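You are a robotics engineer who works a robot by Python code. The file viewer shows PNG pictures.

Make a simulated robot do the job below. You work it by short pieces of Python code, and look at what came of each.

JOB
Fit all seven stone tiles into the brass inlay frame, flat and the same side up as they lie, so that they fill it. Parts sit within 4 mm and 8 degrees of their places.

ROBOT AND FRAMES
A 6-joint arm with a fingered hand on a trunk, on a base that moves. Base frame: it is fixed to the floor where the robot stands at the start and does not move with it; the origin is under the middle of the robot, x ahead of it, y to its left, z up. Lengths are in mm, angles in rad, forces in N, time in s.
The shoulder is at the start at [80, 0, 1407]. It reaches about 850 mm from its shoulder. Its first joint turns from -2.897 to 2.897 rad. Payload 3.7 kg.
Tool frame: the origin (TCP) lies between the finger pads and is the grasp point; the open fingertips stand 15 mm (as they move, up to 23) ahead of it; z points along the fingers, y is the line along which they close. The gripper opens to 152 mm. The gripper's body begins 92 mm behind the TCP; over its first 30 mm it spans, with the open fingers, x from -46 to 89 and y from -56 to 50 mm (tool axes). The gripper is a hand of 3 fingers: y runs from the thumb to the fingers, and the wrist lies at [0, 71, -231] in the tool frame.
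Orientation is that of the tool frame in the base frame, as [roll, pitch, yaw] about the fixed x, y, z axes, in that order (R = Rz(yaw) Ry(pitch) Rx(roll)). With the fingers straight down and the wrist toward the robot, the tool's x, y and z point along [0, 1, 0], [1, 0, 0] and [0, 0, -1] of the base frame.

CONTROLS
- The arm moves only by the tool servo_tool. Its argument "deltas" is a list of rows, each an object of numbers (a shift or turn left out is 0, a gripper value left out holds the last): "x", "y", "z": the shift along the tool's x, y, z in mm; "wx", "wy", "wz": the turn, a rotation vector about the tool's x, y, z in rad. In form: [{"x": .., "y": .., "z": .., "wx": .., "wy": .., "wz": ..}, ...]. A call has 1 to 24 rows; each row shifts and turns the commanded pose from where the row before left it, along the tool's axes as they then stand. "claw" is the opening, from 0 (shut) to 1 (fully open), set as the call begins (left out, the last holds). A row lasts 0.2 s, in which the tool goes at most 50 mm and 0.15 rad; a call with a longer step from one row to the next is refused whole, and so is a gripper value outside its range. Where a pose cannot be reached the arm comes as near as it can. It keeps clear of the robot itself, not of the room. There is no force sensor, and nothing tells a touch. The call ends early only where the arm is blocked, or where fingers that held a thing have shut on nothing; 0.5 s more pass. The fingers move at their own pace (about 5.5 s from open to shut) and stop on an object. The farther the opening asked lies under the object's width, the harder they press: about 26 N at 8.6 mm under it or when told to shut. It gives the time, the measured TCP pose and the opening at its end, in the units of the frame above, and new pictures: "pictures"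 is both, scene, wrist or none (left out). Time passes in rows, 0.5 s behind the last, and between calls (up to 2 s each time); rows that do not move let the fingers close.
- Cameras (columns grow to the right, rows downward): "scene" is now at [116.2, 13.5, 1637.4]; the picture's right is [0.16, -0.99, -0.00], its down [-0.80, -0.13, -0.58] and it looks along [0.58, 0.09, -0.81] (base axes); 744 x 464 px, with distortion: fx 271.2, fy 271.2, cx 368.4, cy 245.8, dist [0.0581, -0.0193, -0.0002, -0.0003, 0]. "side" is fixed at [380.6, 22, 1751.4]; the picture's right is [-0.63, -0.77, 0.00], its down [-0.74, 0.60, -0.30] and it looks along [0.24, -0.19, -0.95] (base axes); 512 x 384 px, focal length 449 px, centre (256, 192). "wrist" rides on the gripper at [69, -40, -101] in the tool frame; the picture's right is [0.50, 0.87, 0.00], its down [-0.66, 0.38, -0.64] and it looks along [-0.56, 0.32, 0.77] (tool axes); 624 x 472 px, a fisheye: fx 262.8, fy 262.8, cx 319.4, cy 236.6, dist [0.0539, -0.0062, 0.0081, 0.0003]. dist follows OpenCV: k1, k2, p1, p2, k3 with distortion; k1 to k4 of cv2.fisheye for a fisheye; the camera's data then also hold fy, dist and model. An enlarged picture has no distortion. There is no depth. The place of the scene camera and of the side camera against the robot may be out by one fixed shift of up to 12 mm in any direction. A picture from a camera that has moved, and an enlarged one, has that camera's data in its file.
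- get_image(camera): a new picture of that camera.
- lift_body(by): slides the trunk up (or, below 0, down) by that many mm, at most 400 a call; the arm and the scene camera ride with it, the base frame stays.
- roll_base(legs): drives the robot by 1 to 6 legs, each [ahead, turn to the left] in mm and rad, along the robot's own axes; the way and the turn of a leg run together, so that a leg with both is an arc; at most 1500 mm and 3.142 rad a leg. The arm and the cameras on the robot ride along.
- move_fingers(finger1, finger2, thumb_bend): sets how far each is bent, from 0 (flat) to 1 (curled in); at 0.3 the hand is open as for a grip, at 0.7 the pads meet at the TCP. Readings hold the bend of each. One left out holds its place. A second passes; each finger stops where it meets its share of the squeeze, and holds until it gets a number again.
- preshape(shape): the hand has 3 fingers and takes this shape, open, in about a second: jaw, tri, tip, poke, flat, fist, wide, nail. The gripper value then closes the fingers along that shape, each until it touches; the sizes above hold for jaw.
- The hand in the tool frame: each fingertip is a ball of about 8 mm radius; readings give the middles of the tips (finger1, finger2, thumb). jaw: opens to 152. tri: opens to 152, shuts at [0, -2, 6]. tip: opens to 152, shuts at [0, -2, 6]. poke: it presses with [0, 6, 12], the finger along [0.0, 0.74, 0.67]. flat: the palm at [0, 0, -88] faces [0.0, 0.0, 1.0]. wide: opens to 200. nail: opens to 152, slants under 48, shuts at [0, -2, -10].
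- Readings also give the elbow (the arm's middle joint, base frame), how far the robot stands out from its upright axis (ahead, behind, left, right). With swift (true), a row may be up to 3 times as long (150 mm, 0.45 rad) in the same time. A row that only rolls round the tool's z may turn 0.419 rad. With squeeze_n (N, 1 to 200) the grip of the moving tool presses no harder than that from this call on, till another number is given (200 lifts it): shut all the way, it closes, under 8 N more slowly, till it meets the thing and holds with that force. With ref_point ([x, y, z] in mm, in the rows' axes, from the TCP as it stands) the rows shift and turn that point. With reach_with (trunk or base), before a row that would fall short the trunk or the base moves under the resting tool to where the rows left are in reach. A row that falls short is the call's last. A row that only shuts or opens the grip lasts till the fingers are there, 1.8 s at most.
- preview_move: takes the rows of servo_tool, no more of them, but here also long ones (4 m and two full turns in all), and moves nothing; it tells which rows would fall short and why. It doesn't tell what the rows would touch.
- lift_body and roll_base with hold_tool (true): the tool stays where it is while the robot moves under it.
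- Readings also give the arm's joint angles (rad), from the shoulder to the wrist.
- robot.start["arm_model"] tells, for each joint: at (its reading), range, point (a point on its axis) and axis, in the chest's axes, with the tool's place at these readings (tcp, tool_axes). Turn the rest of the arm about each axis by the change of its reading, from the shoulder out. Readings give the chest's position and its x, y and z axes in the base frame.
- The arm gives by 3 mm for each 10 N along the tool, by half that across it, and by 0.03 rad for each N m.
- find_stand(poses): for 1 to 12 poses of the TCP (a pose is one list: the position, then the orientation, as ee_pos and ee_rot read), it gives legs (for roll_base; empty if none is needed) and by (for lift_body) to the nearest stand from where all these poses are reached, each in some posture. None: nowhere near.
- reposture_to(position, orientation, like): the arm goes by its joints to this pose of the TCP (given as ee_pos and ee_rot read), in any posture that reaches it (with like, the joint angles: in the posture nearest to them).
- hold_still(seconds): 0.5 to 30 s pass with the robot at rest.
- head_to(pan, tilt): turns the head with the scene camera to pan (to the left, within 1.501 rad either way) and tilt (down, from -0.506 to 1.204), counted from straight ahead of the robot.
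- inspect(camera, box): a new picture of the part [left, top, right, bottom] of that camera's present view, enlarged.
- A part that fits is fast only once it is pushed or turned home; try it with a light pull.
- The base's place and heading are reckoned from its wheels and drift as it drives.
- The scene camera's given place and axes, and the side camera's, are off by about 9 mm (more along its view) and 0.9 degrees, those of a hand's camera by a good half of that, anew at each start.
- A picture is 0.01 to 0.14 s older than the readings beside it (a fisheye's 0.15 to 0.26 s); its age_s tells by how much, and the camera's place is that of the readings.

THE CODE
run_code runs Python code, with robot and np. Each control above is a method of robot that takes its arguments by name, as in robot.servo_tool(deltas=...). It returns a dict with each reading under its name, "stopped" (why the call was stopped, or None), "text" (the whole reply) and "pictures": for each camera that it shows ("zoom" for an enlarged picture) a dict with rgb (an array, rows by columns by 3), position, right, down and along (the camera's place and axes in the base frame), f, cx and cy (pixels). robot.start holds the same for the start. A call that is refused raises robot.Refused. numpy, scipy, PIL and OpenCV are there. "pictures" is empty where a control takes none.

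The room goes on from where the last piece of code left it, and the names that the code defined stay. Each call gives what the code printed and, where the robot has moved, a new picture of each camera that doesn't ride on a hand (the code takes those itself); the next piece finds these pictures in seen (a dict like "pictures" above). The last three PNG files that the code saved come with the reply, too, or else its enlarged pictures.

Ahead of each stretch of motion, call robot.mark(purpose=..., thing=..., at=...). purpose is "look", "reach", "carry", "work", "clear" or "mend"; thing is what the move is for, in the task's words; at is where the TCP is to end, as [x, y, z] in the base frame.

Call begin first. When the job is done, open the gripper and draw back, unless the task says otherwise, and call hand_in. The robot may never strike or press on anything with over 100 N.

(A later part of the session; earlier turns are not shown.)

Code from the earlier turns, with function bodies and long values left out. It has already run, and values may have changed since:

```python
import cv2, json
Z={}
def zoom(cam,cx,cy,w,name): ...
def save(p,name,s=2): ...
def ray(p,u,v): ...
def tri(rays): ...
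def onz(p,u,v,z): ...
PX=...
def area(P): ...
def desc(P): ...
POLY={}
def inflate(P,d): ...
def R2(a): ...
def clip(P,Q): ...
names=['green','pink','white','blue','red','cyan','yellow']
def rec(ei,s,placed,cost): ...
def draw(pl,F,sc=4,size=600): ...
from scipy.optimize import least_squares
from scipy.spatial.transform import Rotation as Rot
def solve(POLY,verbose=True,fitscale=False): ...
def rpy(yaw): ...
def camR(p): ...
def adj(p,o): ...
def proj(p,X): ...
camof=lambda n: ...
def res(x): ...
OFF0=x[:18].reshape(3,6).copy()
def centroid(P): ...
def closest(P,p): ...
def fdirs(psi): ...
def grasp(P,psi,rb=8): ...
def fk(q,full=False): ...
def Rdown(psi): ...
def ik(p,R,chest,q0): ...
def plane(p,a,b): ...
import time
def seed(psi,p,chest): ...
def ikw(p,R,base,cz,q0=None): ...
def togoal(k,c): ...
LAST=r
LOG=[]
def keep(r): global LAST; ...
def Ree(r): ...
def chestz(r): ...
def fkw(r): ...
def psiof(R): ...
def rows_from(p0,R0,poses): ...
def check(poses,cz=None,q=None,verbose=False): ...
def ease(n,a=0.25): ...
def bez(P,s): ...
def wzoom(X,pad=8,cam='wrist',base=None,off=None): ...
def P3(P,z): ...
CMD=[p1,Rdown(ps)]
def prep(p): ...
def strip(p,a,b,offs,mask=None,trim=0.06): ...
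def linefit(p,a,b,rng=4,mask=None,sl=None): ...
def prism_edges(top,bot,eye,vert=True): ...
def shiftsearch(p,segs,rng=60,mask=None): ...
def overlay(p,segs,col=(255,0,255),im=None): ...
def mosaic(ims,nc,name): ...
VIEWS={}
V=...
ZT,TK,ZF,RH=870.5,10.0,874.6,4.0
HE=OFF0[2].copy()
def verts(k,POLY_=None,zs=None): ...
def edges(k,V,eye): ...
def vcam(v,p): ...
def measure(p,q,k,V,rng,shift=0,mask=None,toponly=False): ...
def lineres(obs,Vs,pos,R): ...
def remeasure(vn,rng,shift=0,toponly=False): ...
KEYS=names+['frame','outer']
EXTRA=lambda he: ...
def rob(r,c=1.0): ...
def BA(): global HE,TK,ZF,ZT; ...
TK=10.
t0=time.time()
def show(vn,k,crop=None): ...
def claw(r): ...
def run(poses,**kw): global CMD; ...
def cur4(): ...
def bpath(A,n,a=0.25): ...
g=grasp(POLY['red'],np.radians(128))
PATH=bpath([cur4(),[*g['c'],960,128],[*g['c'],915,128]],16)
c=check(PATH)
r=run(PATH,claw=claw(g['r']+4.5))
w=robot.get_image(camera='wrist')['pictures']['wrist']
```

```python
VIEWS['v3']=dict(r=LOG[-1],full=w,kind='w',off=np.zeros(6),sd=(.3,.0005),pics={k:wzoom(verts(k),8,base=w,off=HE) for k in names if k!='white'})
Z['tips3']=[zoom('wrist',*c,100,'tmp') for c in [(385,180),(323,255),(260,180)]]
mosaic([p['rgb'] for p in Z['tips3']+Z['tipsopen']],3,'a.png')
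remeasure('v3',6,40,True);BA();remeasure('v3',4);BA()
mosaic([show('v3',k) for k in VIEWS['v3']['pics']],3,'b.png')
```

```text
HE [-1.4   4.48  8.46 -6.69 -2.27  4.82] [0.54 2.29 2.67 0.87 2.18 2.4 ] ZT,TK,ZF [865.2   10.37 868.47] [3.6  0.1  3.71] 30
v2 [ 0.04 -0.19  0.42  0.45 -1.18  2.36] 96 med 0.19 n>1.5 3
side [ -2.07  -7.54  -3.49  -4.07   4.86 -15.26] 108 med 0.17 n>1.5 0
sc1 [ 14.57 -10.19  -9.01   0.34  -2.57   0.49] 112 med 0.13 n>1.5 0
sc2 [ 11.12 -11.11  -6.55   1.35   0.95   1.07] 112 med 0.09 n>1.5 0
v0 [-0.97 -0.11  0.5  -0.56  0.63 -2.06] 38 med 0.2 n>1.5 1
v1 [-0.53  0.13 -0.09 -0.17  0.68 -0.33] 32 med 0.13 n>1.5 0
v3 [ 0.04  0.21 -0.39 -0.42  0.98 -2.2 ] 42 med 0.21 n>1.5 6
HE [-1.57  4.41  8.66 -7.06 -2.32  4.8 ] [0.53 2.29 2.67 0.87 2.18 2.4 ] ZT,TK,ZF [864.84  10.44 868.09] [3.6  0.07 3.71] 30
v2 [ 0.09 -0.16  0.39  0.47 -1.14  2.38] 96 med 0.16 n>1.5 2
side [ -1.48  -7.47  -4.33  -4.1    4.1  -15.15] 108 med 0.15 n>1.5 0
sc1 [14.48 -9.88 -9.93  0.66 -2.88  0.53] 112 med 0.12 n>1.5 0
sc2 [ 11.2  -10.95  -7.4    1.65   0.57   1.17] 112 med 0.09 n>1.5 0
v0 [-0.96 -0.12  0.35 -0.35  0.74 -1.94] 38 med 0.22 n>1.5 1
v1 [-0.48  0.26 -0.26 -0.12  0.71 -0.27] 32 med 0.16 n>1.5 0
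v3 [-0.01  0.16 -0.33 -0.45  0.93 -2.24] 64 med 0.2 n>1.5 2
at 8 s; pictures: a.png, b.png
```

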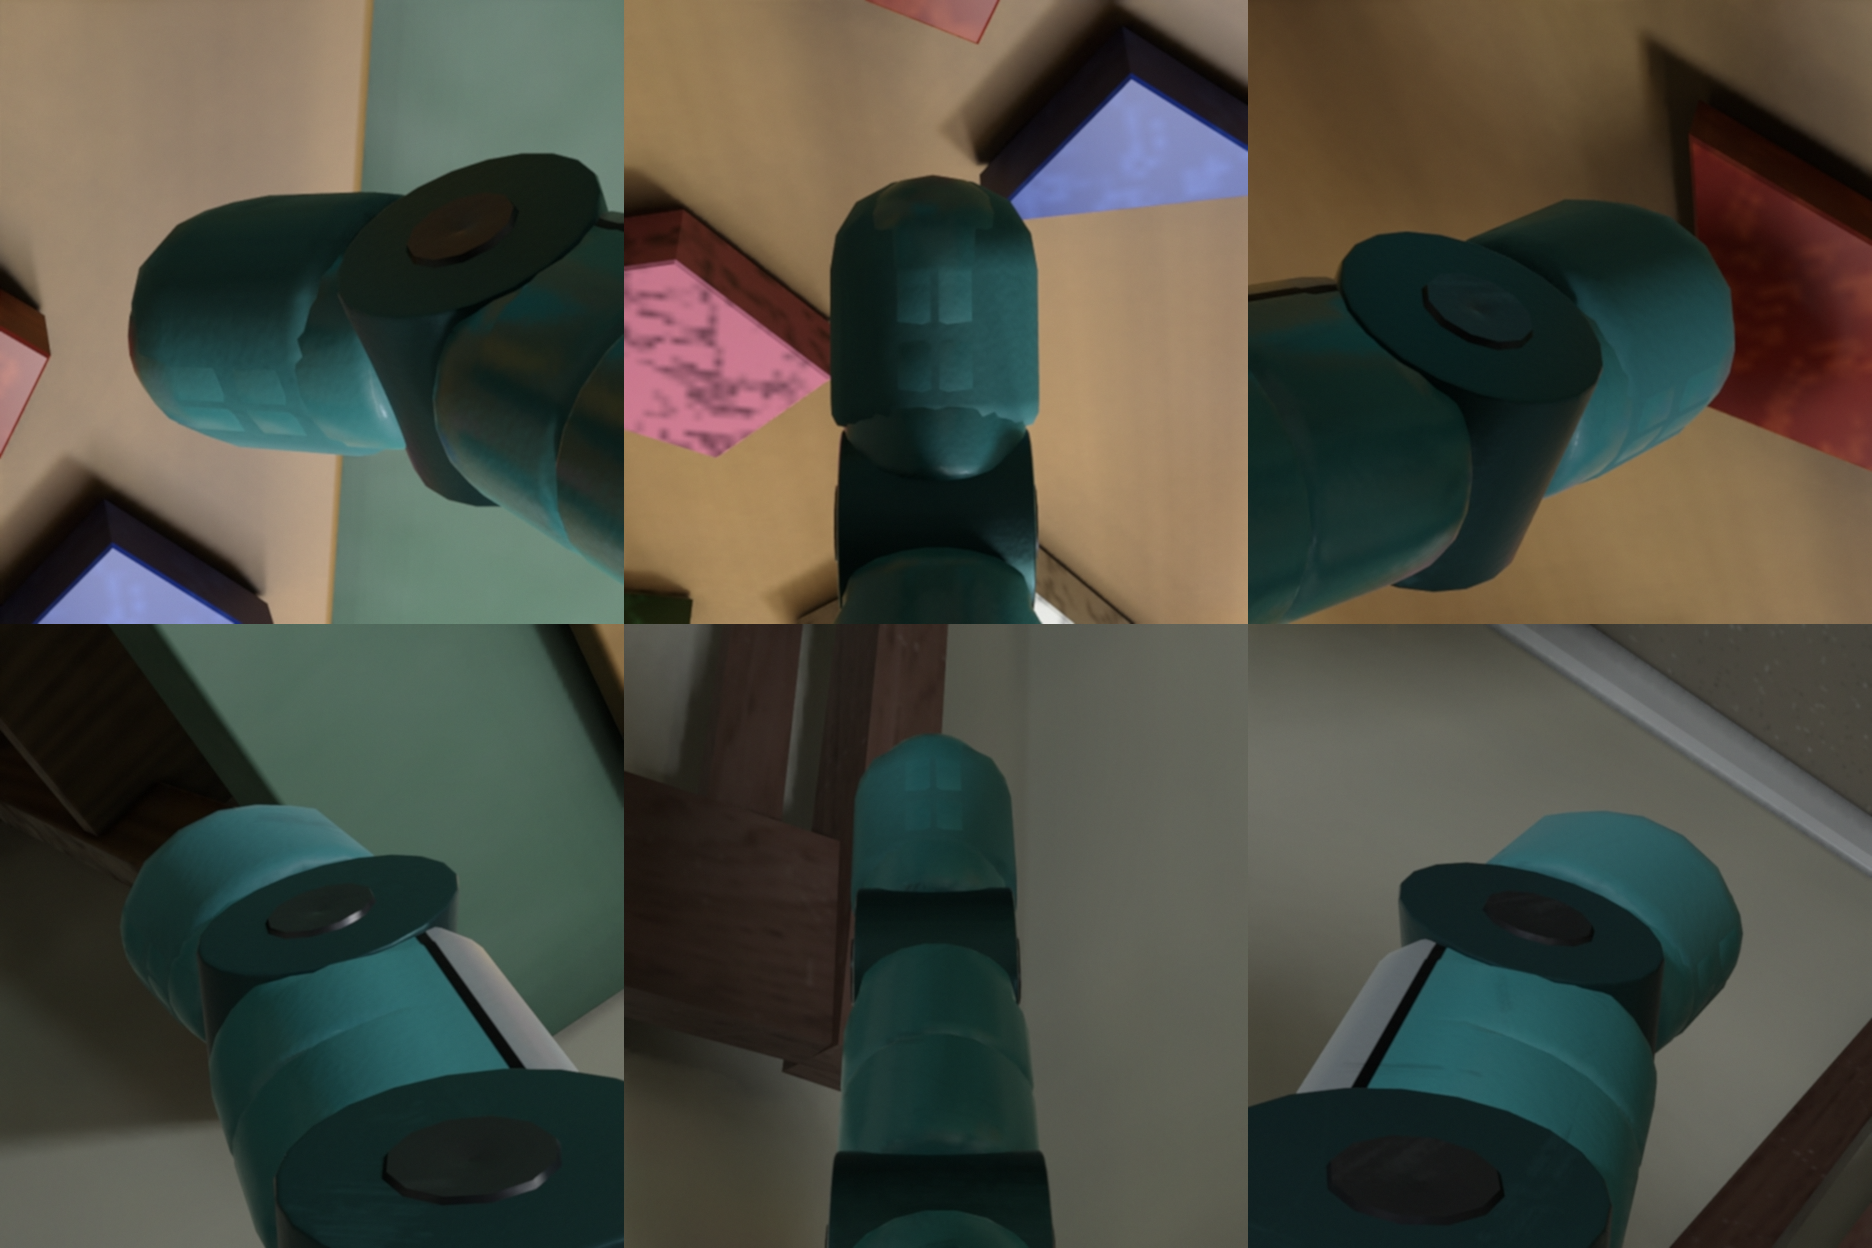

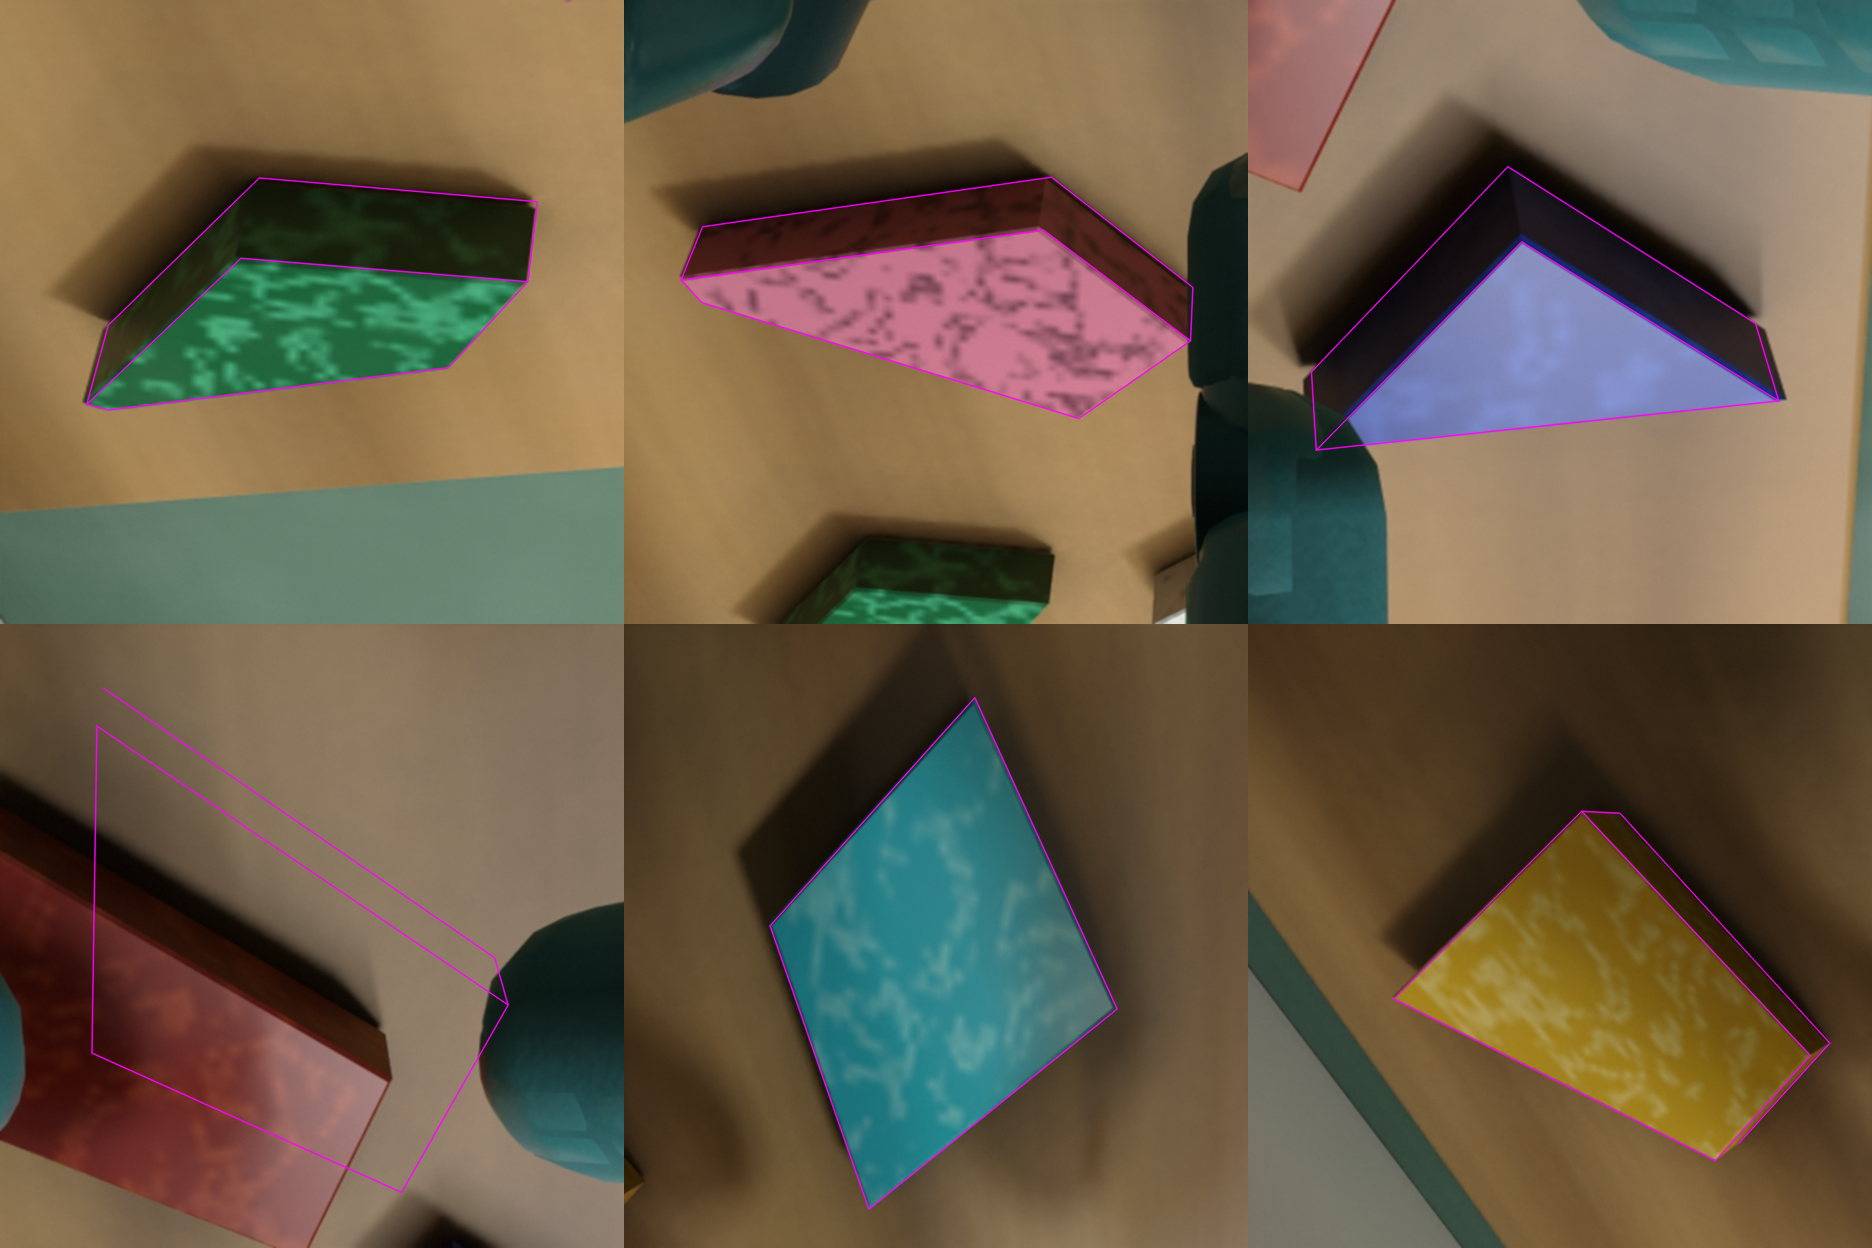

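```python
pr_=zoom('wrist',312,180,130,'red3')
mosaic([show('v2','red'),show('side','red'),show('sc2','red'),pr_['rgb'],zoom('side',215,125,130,'tmp')['rgb'],zoom('scene',410,250,125,'tmp')['rgb']],3,'a.png')
```

```text
at 8 s; pictures: none, as the robot has not moved
```

View /workdir/runs/start0/a.png

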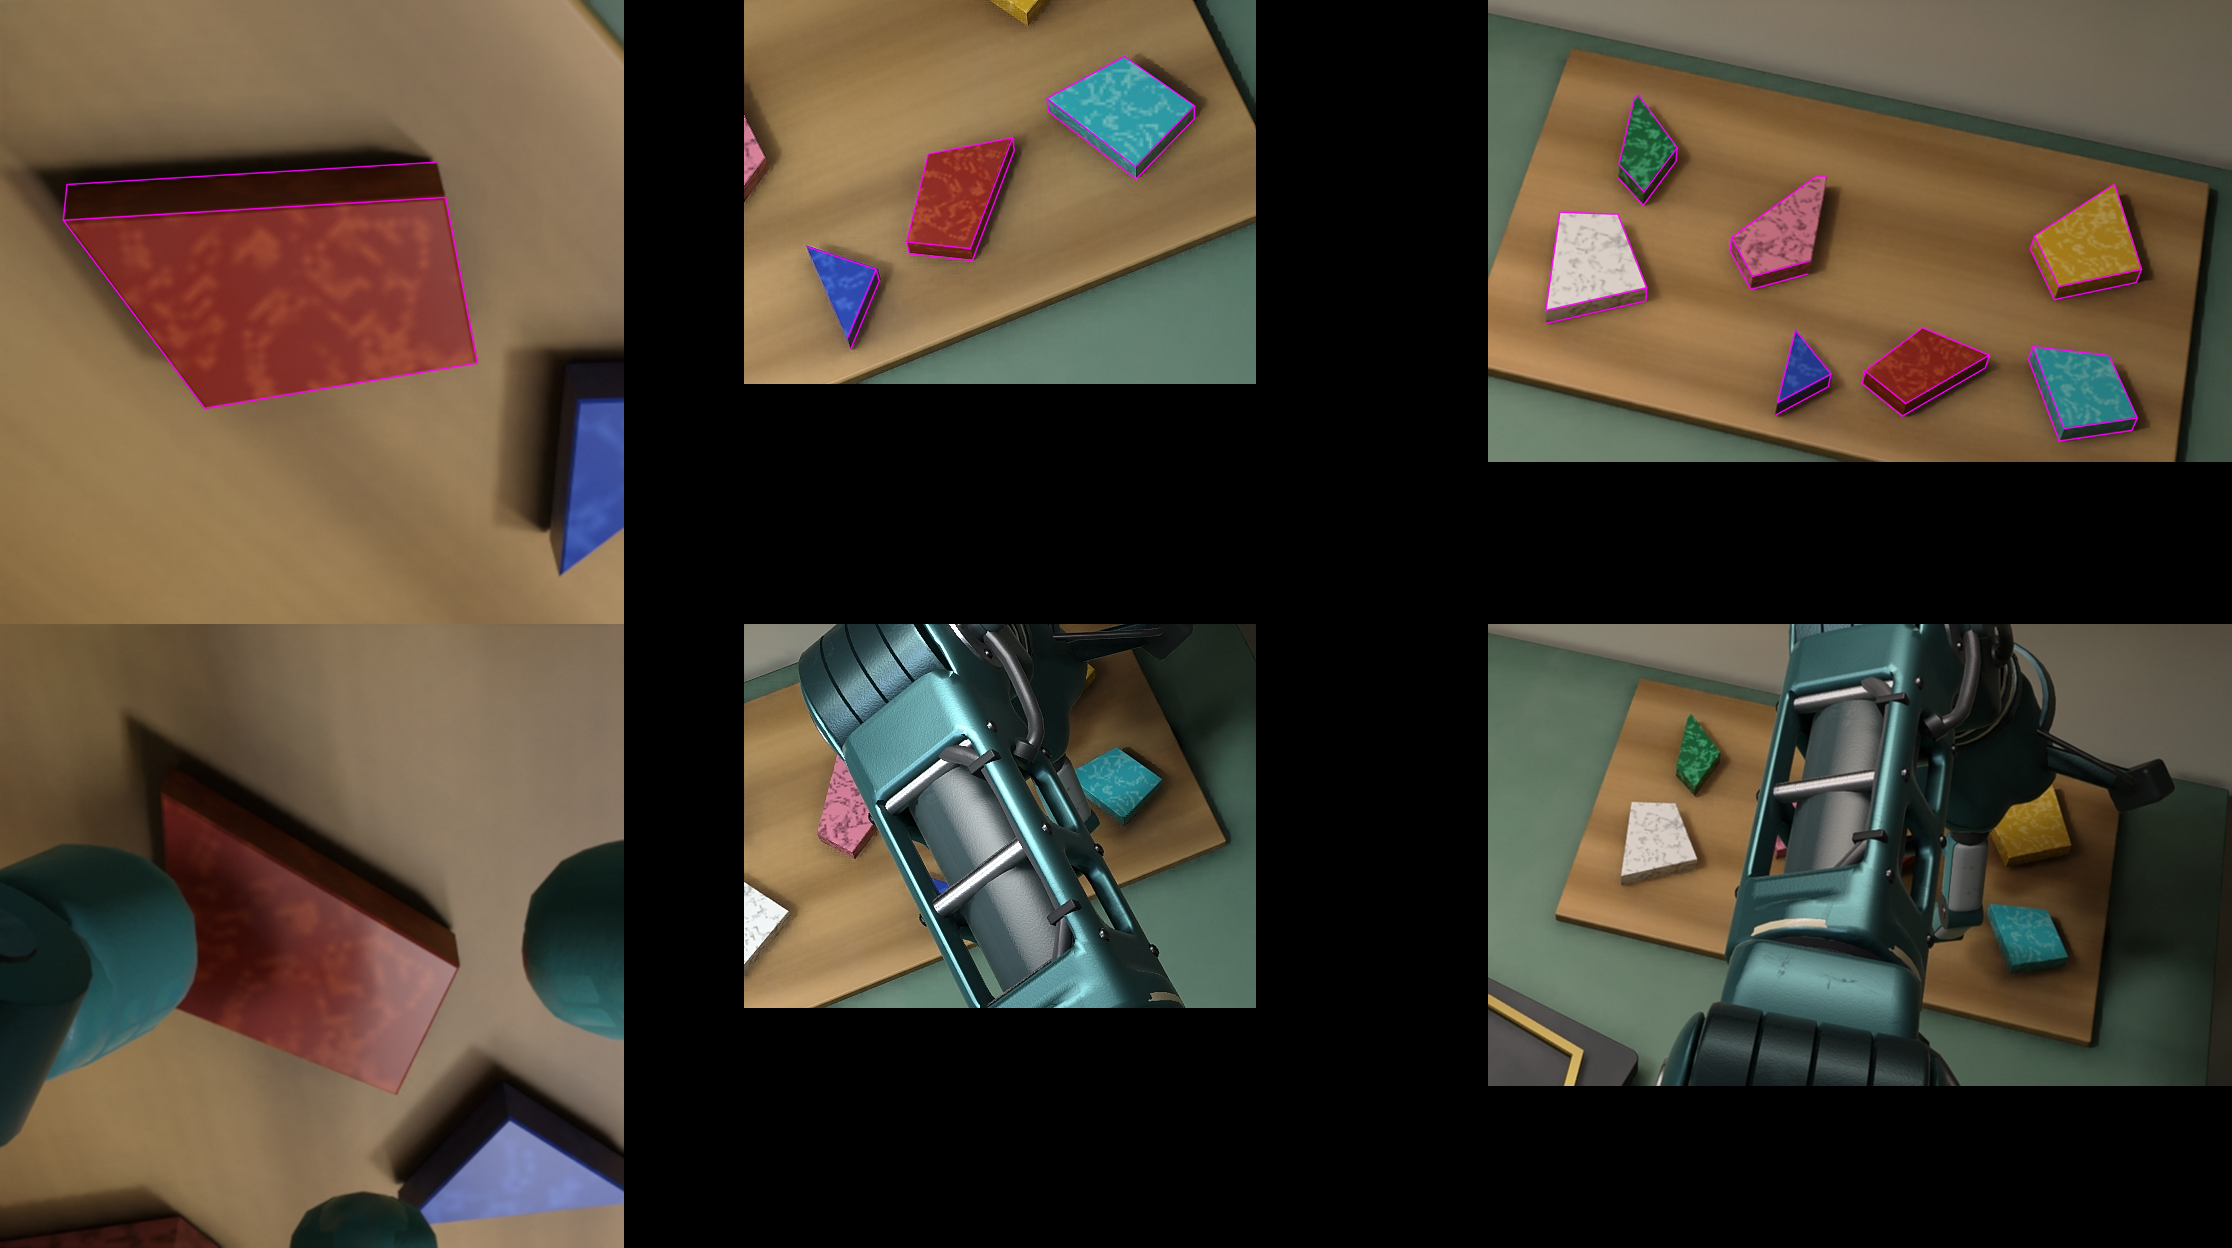

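```python
del VIEWS['v3']['pics']['red'];VIEWS['v3']['obs']=[o for o in VIEWS['v3']['obs'] if o['k']!='red']
for n in('v2','v3'):VIEWS[n]['sd']=(.5,.002)
VIEWS['v1']['sd']=(1,.002)
s40,c40=np.sin(np.radians(40)),np.cos(np.radians(40));u_=np.array([-np.sqrt(3)/2,.5,0])
RC=np.array([[.5,np.sqrt(3)/2,0],u_*c40+[0,0,-s40],u_*s40+[0,0,c40]]).T;PC=np.array([69.3,-40,-101.2])
def toolof(p):
    R=Rot.from_matrix(camR(p)@RC.T).as_matrix();return p['position']-R@PC,R
def tcam(p,he):
    q=dict(p);q['position']=PC;q['right'],q['down'],q['along']=RC.T;return adj(q,he)
for n in('v0','v1','v2','v3'):
    p,R=toolof(next(iter(VIEWS[n]['pics'].values())));print(n,p,np.degrees(psiof(R)).round(2),R[:2,2]*1e3)
UT=np.array([[np.sqrt(3)/2,.5,0],[-np.sqrt(3)/2,.5,0],[0,-1,0]])
SIL=[(Z['tips3'][0],0,28,[(215,206),(175,226),(139,268),(129,335),(140,378),(180,420)]),
(Z['tips3'][1],1,28,[(210,262),(230,210),(270,184),(310,176),(355,187),(395,220),(412,268)]),
(Z['tips3'][2],2,28,[(365,202),(410,214),(450,243),(478,287),(486,340),(465,398)]),
(Z['tipsopen'][0],0,84.2,[(300,184),(240,182),(190,200),(145,240),(122,300),(135,355)]),
(Z['tipsopen'][1],1,84.2,[(233,180),(245,142),(278,120),(312,110),(345,120),(378,146),(388,184)]),
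(Z['tipsopen'][2],2,84.2,[(315,190),(375,189),(425,207),(470,245),(493,305),(480,360)])]
def silres(he,rb):
    r=[]
    for p,i,rr,pts in SIL:
        q=tcam(p,he);C=UT[i]*rr+[0,0,6]
        for uv in pts:
            o,d=ray(q,*uv);r.append(np.linalg.norm(np.cross(C-o,d))-rb)
    return np.array(r)
print(silres(HE,0).reshape(-1)[:19],silres(HE,0)[19:])
s=least_squares(lambda x:np.r_[silres(x[:6],x[6]),(x[3:6]-HE[3:])/.003],np.r_[HE,8.5]);print(s.x*[1,1,1,1e3,1e3,1e3,1],s.fun.std(),RC@s.x[:3],RC@HE[:3]);print(s.fun)
```

```text
v0 [ 456.93 -387.73 1058.16] -0.05 [-0.04 -0.88]
v1 [ 535.23 -459.03 1058.79] -7.95 [-0.96 -1.59]
v2 [ 734.77 -214.62  990.87] 90.21 [-0.83 -1.73]
v3 [ 766.22 -185.45  914.07] 127.85 [-4.46  1.4 ]
[11.51 11.25 10.57  8.97  8.09  6.9   9.33 10.18 10.19 10.24 10.07  9.83  9.27 11.51 10.82  9.9   8.82  7.7   6.69] [11.   11.16 11.19 10.72  9.64  8.91  9.25 10.23 10.17 10.71 10.53 10.61  9.74 10.63 10.32 10.12  9.74  8.81  8.45]
[-1.12  6.48  8.89 -6.49 -3.61  6.94  8.89] 0.4780418893550805 [-9.81  4.37  2.65] [-8.53  3.12  3.79]
[ 0.54  0.41  0.2  -0.4  -0.43 -0.54 -0.17 -0.22 -0.64 -0.64 -0.48  0.02  0.4   0.68  0.14 -0.39 -0.76 -0.91 -0.8   0.42  0.12  0.18  0.2   0.27  0.99 -0.12
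  0.07 -0.48 -0.02  0.05  0.78  0.7   0.21 -0.24 -0.19  0.04  0.17  0.85  0.19 -0.43  0.71]
at 8 s; pictures: none, as the robot has not moved
```

```python
EXTRA=lambda he:silres(he,8.9)/1.5
BA();GOAL,TH=solve(POLY,False)
SHAPE={k:POLY[k]-centroid(POLY[k]) for k in names}
POSE={k:(np.r_[centroid(POLY[k]),ZT],np.eye(3)) for k in names}
def tv(k,pose=None):
    if k=='frame': return verts('frame')
    p,R=POSE[k] if pose is None else pose;return np.vstack([P3(SHAPE[k],0),P3(SHAPE[k],-TK)])@R.T+p
def poly(k): return tv(k)[:len(SHAPE[k]),:2]
def fmask(p,r):
    q=tcam(p,HE);m=np.zeros(p['rgb'].shape[:2],np.uint8);sp=Rot.random(60,random_state=1).apply([0,0,1.])
    for u,t in zip(UT,np.array(r['fingertips'])):
        rr=t@u;ch=[(u*rr+[0,0,6],10.5),(u*(rr+12)+[0,0,-9],13),(u*(rr*.5+46)+[0,0,-32],16),(u*38+[0,0,-85],15)]
        for (a,ra),(b,rb) in zip(ch[:-1],ch[1:]):
            X=np.vstack([a+sp*ra,b+sp*rb]);X=X[(X-q['position'])@q['along']>5]
            cv2.fillConvexPoly(m,cv2.convexHull(np.int32(np.clip(proj(q,X),-2e4,2e4))),1)
    return m
def occl(p,q,ks):
    m=np.zeros(p['rgb'].shape[:2],np.uint8)
    for k in ks:
        V=tv(k)
        if ((V-q['position'])@q['along']).min()>5: cv2.fillConvexPoly(m,cv2.convexHull(np.int32(np.clip(proj(q,V),-2e4,2e4))),1)
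    return cv2.dilate(m,np.ones((7,7)))
def fittile(k,p,q,mask,steps=((8,0),(4,0),(3,0)),sd=(10,10,.01,1e-4,1e-4,.2),verbose=True):
    p0,R0=POSE[k];x=np.zeros(6);po=lambda x:(p0+x[:3],Rot.from_rotvec(x[3:]).as_matrix()@R0)
    for rng,sh in steps:
        ob=measure(p,q,k,tv(k,po(x)),rng,sh,mask,toponly=rng>5)
        s=least_squares(lambda x:np.r_[rob(lineres(ob,{k:tv(k,po(x))},q['position'],camR(q))/.7,max(1.5,rng/2)),x/np.array(sd)],x,x_scale='jac');x=s.x
    POSE[k]=po(x);r=lineres(ob,{k:tv(k)},q['position'],camR(q))
    if verbose:print(k,'d',x[:3],np.degrees(x[3:]),'n',len(ob),'res med/max',np.median(abs(r)).round(2),abs(r).max().round(2))
    return ob
def ov(p,q,ks,im=None,col=(255,0,255)):
    for k in ks:
        V=tv(k);uv=proj(q,V);im=overlay(p,[(uv[i],uv[j]) for i,j in edges(k,V,q['position'])],im=im,col=col)
    return im
def rigid2(A,Bb):
    a,b=A-A.mean(0),Bb-Bb.mean(0);th=np.arctan2((a[:,0]*b[:,1]-a[:,1]*b[:,0]).sum(),(a*b).sum());return Bb.mean(0)-R2(th)@A.mean(0),th
def Rz(a): return Rot.from_euler('z',a).as_matrix()
NP=[0]
def out(ims,nc=None):
    NP[0]+=1;mosaic(ims,nc or len(ims),f'p{NP[0]}.png')
q=vcam(VIEWS['v3'],pr_)
t,th=rigid2(SHAPE['red'][[0,1,2]],np.array([onz(q,u,v-624,ZT)[:2] for u,v in [(397,1093),(459,966),(162,794)]]))
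print(t-POSE['red'][0][:2],np.degrees(th));POSE['red']=(np.r_[t,ZT],Rz(th))
m=fmask(pr_,LAST);fittile('red',pr_,q,m,steps=((4,0),(3,0)))
im=ov(pr_,q,['red','blue']);im[m>0]=im[m>0]//2+60;out([im])
g=grasp(poly('red'),np.radians(128)+th);print(g,np.linalg.norm(g['c']-[216,-21]))
```

```text
HE [-1.49  6.44  7.93 -5.99 -0.95  4.59] [0.38 0.44 0.76 1.45 1.99 2.1 ] ZT,TK,ZF [866.82  10.42 870.06] [1.08 0.07 1.45] 27
v2 [ 0.31 -0.2   0.37  0.9  -2.    3.6 ] 96 med 0.13 n>1.5 1
side [ -3.87  -8.81  -4.82  -4.85   5.71 -15.11] 108 med 0.17 n>1.5 0
sc1 [ 13.91 -12.39  -9.55  -0.27  -2.44   0.8 ] 112 med 0.12 n>1.5 0
sc2 [ 10.3  -13.31  -7.1    0.53   1.16   1.33] 112 med 0.09 n>1.5 0
v0 [-0.35 -0.52  0.06  0.27  0.1  -2.53] 38 med 0.18 n>1.5 1
v1 [-0.05 -0.49 -0.34  0.54  1.2  -0.95] 32 med 0.1 n>1.5 0
v3 [-0.3  -0.03 -0.55 -0.95  1.11 -2.06] 62 med 0.2 n>1.5 0
[13.28  4.02] 2.3069896158572
red d [ 0.24 -0.08 -0.  ] [-0.   -0.   -0.95] n 7 res med/max 0.54 4.97
{'c': array([ 781.75, -181.44]), 'r': np.float64(23.44625581829182), 'dev': array([ 24.34, -28.59,  24.69]), 'edges': [1, 3, 2], 'marg': array([13.45, 15.22, 13.48]), 'com': np.float64(6.890649488788755), 'ok': np.True_} 588.0605821923793
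at 8 s; pictures: p1.png
```

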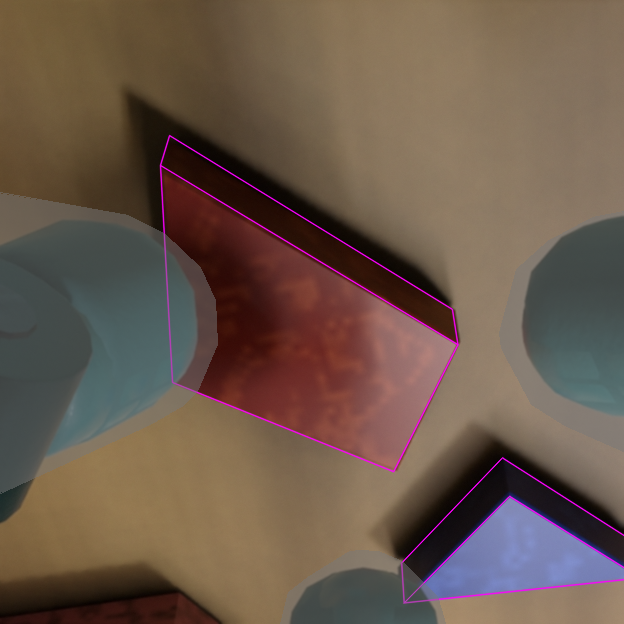

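```python
def lift(by,hold=False):
    r=keep(robot.lift_body(by=float(by),hold_tool=hold) if hold else robot.lift_body(by=float(by)))
    if not hold: CMD[0]=CMD[0]+[0,0,by]
    return r
def truetool(q):
    c=tcam(q,HE);R=Rot.from_matrix(camR(q)@camR(c).T).as_matrix();return q['position']-R@c['position'],R
def look(static,others=(),verbose=True,first=7):
    global V
    w=robot.get_image(camera='wrist')['pictures']['wrist']
    V=v=dict(r=LOG[-1],full=w,kind='w',off=np.zeros(6),sd=(.7,.003),pics={},cmd=[CMD[0].copy(),CMD[1].copy()])
    for k in list(static)+list(others):
        p=v['pics'][k]=wzoom(tv(k),8,base=w,off=HE);q=vcam(v,p);p['mask']=fmask(p,LAST)
    def f(x):
        q=adj(w,x+HE);return lineres(v['obs'],{k:tv(k) for k in static},q['position'],camR(q))
    for rng in ((first,4,2.5) if static else ()):
        v['obs']=[]
        for k in static:
            p=v['pics'][k];q=vcam(v,p);m=p['mask']|occl(p,q,names if k=='frame' else [o for o in others if POSE[o][0][2]>POSE[k][0][2]+1])
            v['obs']+=measure(p,q,k,tv(k),rng,0,m,toponly=rng>5 or POSE.get(k,[[999]])[0][0]<735)
        s=least_squares(lambda x:np.r_[rob(f(x)/.7,max(1.5,rng/2)),x[:3]/v['sd'][0],x[3:]/v['sd'][1]],v['off'],x_scale='jac');v['off']=s.x
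    v['tool']=p,R=truetool(vcam(v,w))
    if verbose:
        if static: r=f(v['off']);print('view off',v['off']*[1,1,1,1e3,1e3,1e3],'n',len(v['obs']),'res med/max',np.median(abs(r)).round(2),abs(r).max().round(2))
        print('tool',p,np.degrees(psiof(R)).round(2),R[:2,2]*1e3,'| cmd',cur4(),CMD[1][:2,2]*1e3,'| cam',toolof(w)[0],'ee',LAST['ee_pos'],'fk',fkw(LAST)[0],'trunk',chestz(LAST))
    return v
def fitv(k,**kw):
    p=V['pics'][k];return fittile(k,p,vcam(V,p),p['mask'],**kw)
def ovv(k,ks=None):
    p=V['pics'][k];return ov(p,vcam(V,p),ks or [k])
PS=130.3
r=lift(-24);print(r['ee_pos'],chestz(r))
PATH=bpath([cur4(),[*(g['c']+[0,-1]),891,PS],[*(g['c']+[0,-1]),891,PS],[*(g['c']+[0,-1]),876,PS]],7)
c=check(PATH);print(c);assert c[0]<0.1
r=run(PATH);print(r['joint angles'],r['fingertips'])
look(['cyan','yellow','pink','blue'],['red']);fitv('red',steps=((6,0),(3,0)))
out([V['full']['rgb'],ovv('red'),zoom('wrist',322,205,190,'tmp')['rgb']])
```

```text
[767.3, -185.9, 890.9] 1384.4
(np.float64(0.0), np.float64(0.521), 1160, array([ 0.07,  0.85,  0.  ,  0.56, -0.53, -0.89, -2.25]))
[0.066, 0.848, 0.0, 0.579, -0.513, -0.909, -2.269] [[24.2, 13.4, 6.4], [-23.7, 13.2, 3.6], [0.1, -28.6, 6.1]]
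view off [ 0.43 -0.4   1.36 -0.22  3.49  1.89] n 18 res med/max 0.32 2.69
tool [ 782.36 -180.08  882.29] 130.63 [5.01 8.51] | cmd [ 781.75 -182.44  876.    130.3 ] [0. 0.] | cam [ 782.98 -180.93  883.56] ee [782.9, -180.6, 881.6] fk [ 784.55 -181.29  882.04] trunk 1384.4
Traceback (most recent call last):
  File "code26", line 28, in fitv
    p=V['pics'][k];return fittile(k,p,vcam(V,p),p['mask'],**kw)
                          ~~~~~~~^^^^^^^^^^^^^^^^^^^^^^^^^^^^^^
  File "code25", line 28, in fittile
    s=least_squares(lambda x:np.r_[rob(lineres(ob,{k:tv(k,po(x))},q['position'],camR(q))/.7,max(1.5,rng/2)),x/np.array(sd)],x,x_scale='jac');x=s.x
  File "code25", line 28, in <lambda>
    s=least_squares(lambda x:np.r_[rob(lineres(ob,{k:tv(k,po(x))},q['position'],camR(q))/.7,max(1.5,rng/2)),x/np.array(sd)],x,x_scale='jac');x=s.x
                                       ~~~~~~~^^^^^^^^^^^^^^^^^^^^^^^^^^^^^^^^^^^^^^^^^^
  File "code19", line 29, in lineres
    A=(np.array([Vs[o['k']][o['i']] for o in obs])-pos)@R;Bb=(np.array([Vs[o['k']][o['j']] for o in obs])-pos)@R
       ~~~~~~~~~~~~~~~~~~~~~~~~~~~~~~~~~~~~~~~~~~~^~~~
ValueError: operands could not be broadcast together with shapes (0,) (3,)
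at 10 s; pictures: scene, side, 073_zoom.png, 074_zoom.png, 075_zoom.png
```

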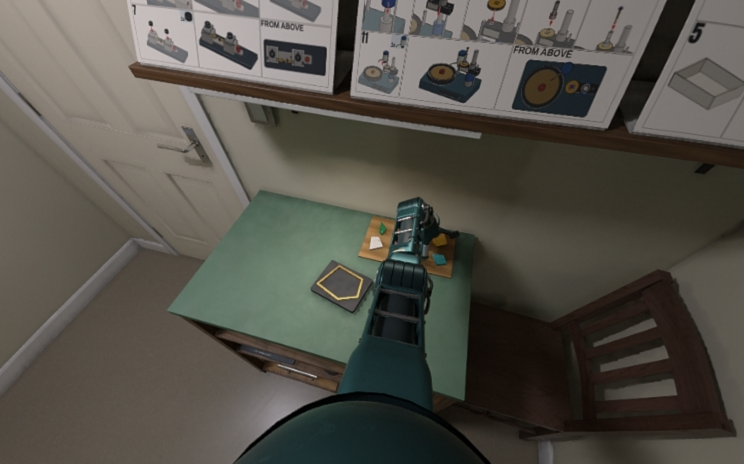

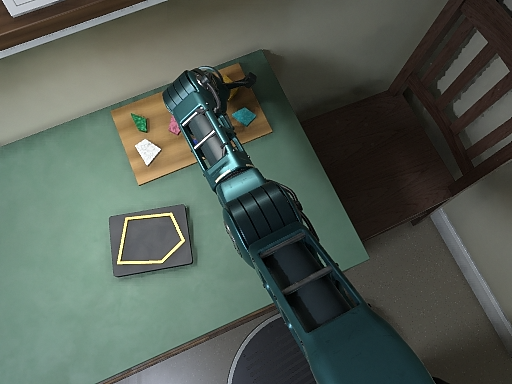

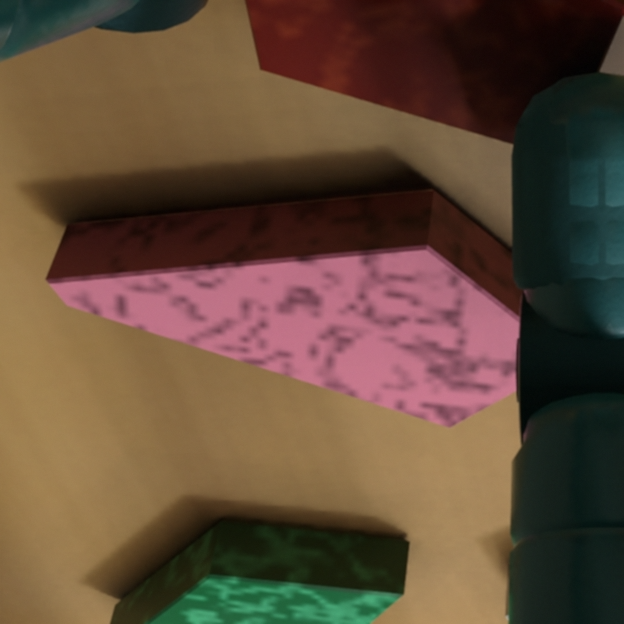

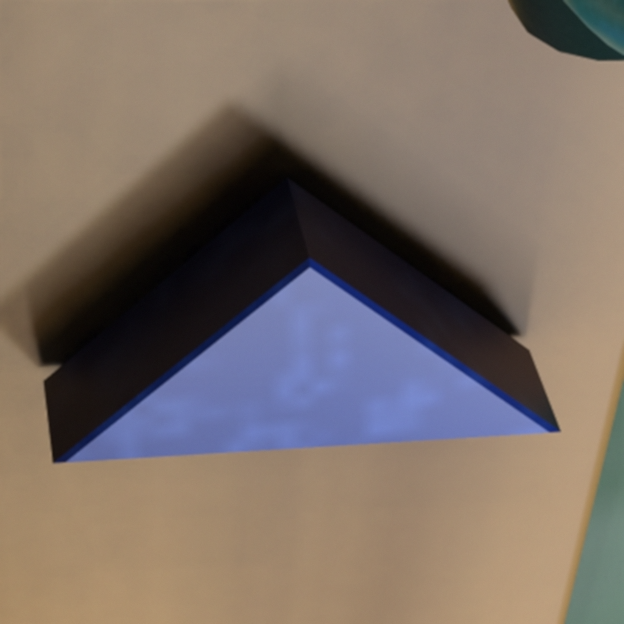

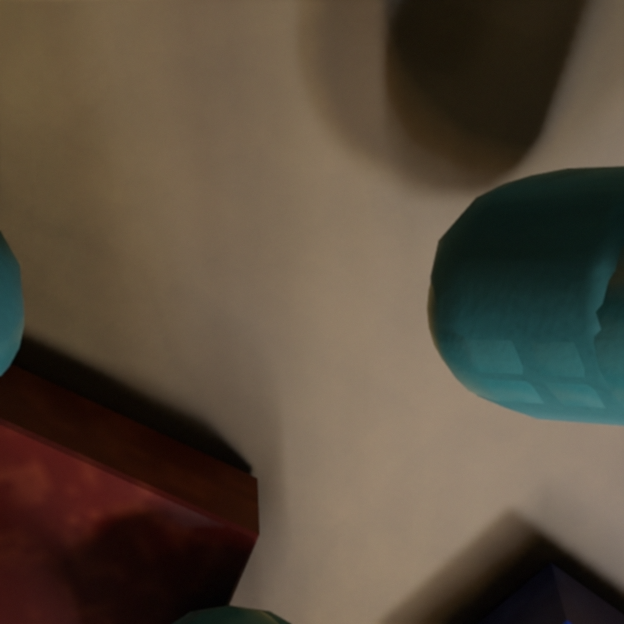

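```python
pr_=zoom('wrist',300,225,170,'red4');out([robot.get_image(camera='wrist')['pictures']['wrist']['rgb'],pr_['rgb'],ovv('cyan')])
```

```text
at 10 s; pictures: p2.png
```

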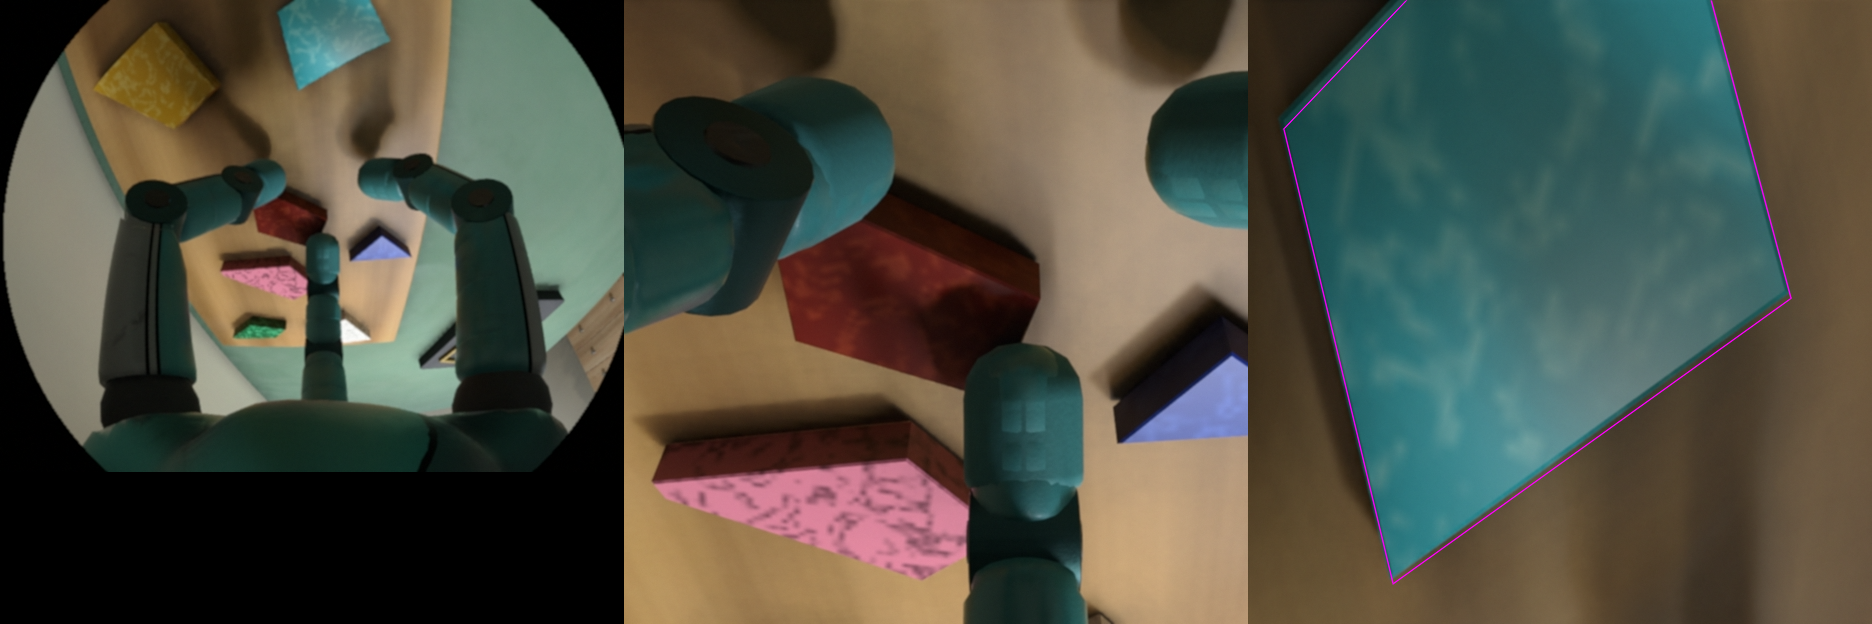

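```python
VIEWS['v4']=V;V['pics'].pop('red');q=vcam(V,pr_)
t,th=rigid2(SHAPE['red'][[1,3]],np.array([onz(q,u-624,v,ZT)[:2] for u,v in [(1039,299),(795,341)]]))
print(t-POSE['red'][0][:2],np.degrees(th));POSE['red']=(np.r_[t,ZT],Rz(th))
m=fmask(pr_,LAST);fittile('red',pr_,q,m,steps=((4,0),(3,0)))
p,R=V['tool'];tips=np.array(LAST['fingertips'])@R.T+p;print(tips,[closest(poly('red'),t[:2])[0] for t in tips])
yaw=lambda k:np.arctan2(POSE[k][1][1,0],POSE[k][1][0,0])
BA();
for ps in (125,130,135,140):
    g=grasp(poly('red'),np.radians(ps));print(ps,g,np.linalg.norm(g['c']-[216,-21]),[min(closest(POLY[k],g['c']+(g['r']+5)*u)[0] for k in names if k!='red') for u in fdirs(np.radians(ps))])
out([ov(pr_,q,['red','blue','pink']),zoom('wrist',323,255,100,'tmp')['rgb'],Z['tips3'][1]['rgb']])
```

```text
[28.27  8.33] 7.902503719980726
red d [-0.15 -0.01 -0.  ] [ 0.   -0.   -0.09] n 6 res med/max 0.2 0.92
[[ 755.3  -185.61  875.71]
 [ 791.77 -154.6   878.96]
 [ 800.94 -201.8   876.1 ]] [np.float64(36.59414246372571), np.float64(0.24466756823724048), np.float64(12.707514101793839)]
HE [-1.45  6.43  8.02 -6.1  -1.06  5.2 ] [0.37 0.43 0.75 1.34 1.94 2.06] ZT,TK,ZF [867.23  10.42 870.44] [1.01 0.06 1.4 ] 20
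v2 [ 0.19 -0.1   0.21  0.65 -2.5   3.29] 96 med 0.14 n>1.5 1
side [ -3.63  -9.14  -4.1   -4.77   5.4  -14.54] 108 med 0.17 n>1.5 0
sc1 [ 14.26 -12.57  -8.77  -0.01  -2.28   1.22] 112 med 0.12 n>1.5 0
sc2 [ 10.63 -13.4   -6.42   0.8    1.23   1.8 ] 112 med 0.09 n>1.5 0
v0 [-0.15 -0.48 -0.    0.27  0.11 -2.49] 38 med 0.18 n>1.5 1
v1 [ 0.08 -0.52 -0.46  0.75  1.19 -0.85] 32 med 0.1 n>1.5 0
v3 [-0.39  0.08 -0.86 -0.89  0.5  -2.44] 62 med 0.21 n>1.5 0
v4 [ 0.39 -0.3   1.07 -0.29  2.69  1.54] 36 med 0.22 n>1.5 3
125 {'c': array([ 810.95, -176.62]), 'r': np.float64(23.99953883529042), 'dev': array([ 36.11, -16.82,  36.46]), 'edges': [1, 3, 2], 'marg': array([12.45, 12.81,  5.56]), 'com': np.float64(3.8393409889098327), 'ok': np.True_} 614.9652734579996 [np.float64(43.446552889736246), np.float64(12.406583913302308), np.float64(40.252482817476526)]
130 {'c': array([ 810.61, -174.93]), 'r': np.float64(23.638779642741053), 'dev': array([ 31.11, -21.82,  31.46]), 'edges': [1, 3, 2], 'marg': array([12.88, 16.03,  8.97]), 'com': np.float64(5.17641895378273), 'ok': np.True_} 614.2084008503747 [np.float64(44.27164250174665), np.float64(10.73469547320586), np.float64(43.48473742301149)]
135 {'c': array([ 810.27, -173.28]), 'r': np.float64(23.46464107842266), 'dev': array([ 26.11, -26.82,  26.46]), 'edges': [1, 3, 2], 'marg': array([13.31, 16.32, 12.31]), 'com': np.float64(6.461475639368214), 'ok': np.True_} 613.4721611727151 [np.float64(45.10154814602813), np.float64(9.136026158061155), np.float64(46.76164379344315)]
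140 {'c': array([ 809.94, -171.65]), 'r': np.float64(23.47036681535043), 'dev': array([ 21.11, -31.82,  21.46]), 'edges': [1, 3, 2], 'marg': array([13.73, 13.19, 15.62]), 'com': np.float64(7.631616705273636), 'ok': np.True_} 612.7448619100962 [np.float64(45.93971499789209), np.float64(8.087162416757645), np.float64(49.32529700079494)]
at 10 s; pictures: p3.png
```

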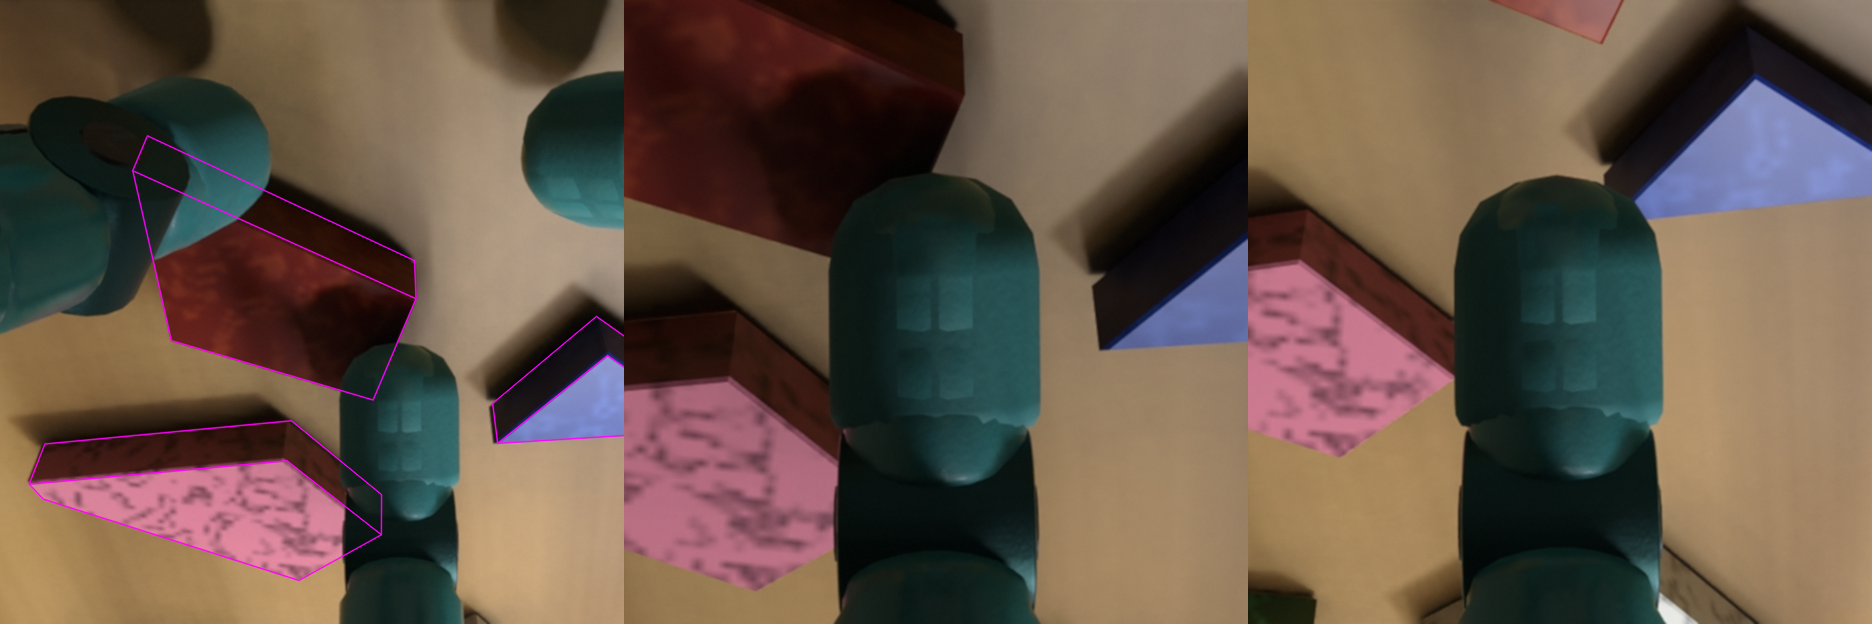

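```python
def sync():
    global GOAL,TH
    GOAL,TH=solve(POLY,False)
    for k in names:
        SHAPE[k]=POLY[k]-centroid(POLY[k])
        if k not in MOVED: POSE[k]=(np.r_[centroid(POLY[k]),ZT],np.eye(3))
MOVED={'red'};sync();POSE['red'][0][2]=ZT
PS=133;g=grasp(poly('red'),np.radians(PS))
robot.mark(purpose='mend',thing='red stone tile',at=[float(g['c'][0]),float(g['c'][1]),874])
c0=cur4();PATH=bpath([c0,c0+[0,0,45,0],[*(g['c']+[0,-1]),944,PS]],7)
c=check(PATH);print(c);assert c[0]<0.1
r=run(PATH,claw=claw(27.0));print(r['ee_pos'])
r=lift(-52);print(r['joint angles'],r['fingertips'])
look(['cyan','yellow','pink','blue'],['red'])
out([V['full']['rgb'],ovv('red')]);fitv('red',steps=((6,0),(3,0)));
```

```text
(np.float64(0.0), np.float64(0.564), 1177, array([ 0.05,  0.93,  0.  ,  0.65, -0.46, -1.03, -2.38]))
[810.7, -173.9, 943.3]
[0.045, 0.932, 0.0, 0.646, -0.461, -1.035, -2.374] [[23.8, 12.4, 4.7], [-24.1, 13.9, 6.1], [-0.2, -26.9, 6.4]]
view off [-0.4  -0.61  0.03  3.24  2.99 -6.12] n 7 res med/max 0.41 4.74
tool [ 809.87 -174.01  892.66] 133.18 [ 2.94 -0.34] | cmd [ 810.39 -174.93  892.    133.  ] [0. 0.] | cam [ 810.   -173.24  893.3 ] ee [811.2, -176.7, 892.2] fk [ 811.61 -174.12  893.4 ] trunk 1332.4
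red d [-0.16  0.95 -0.  ] [-0.   -0.    0.03] n 5 res med/max 0.34 3.44
at 13 s; pictures: scene, side, p4.png
```

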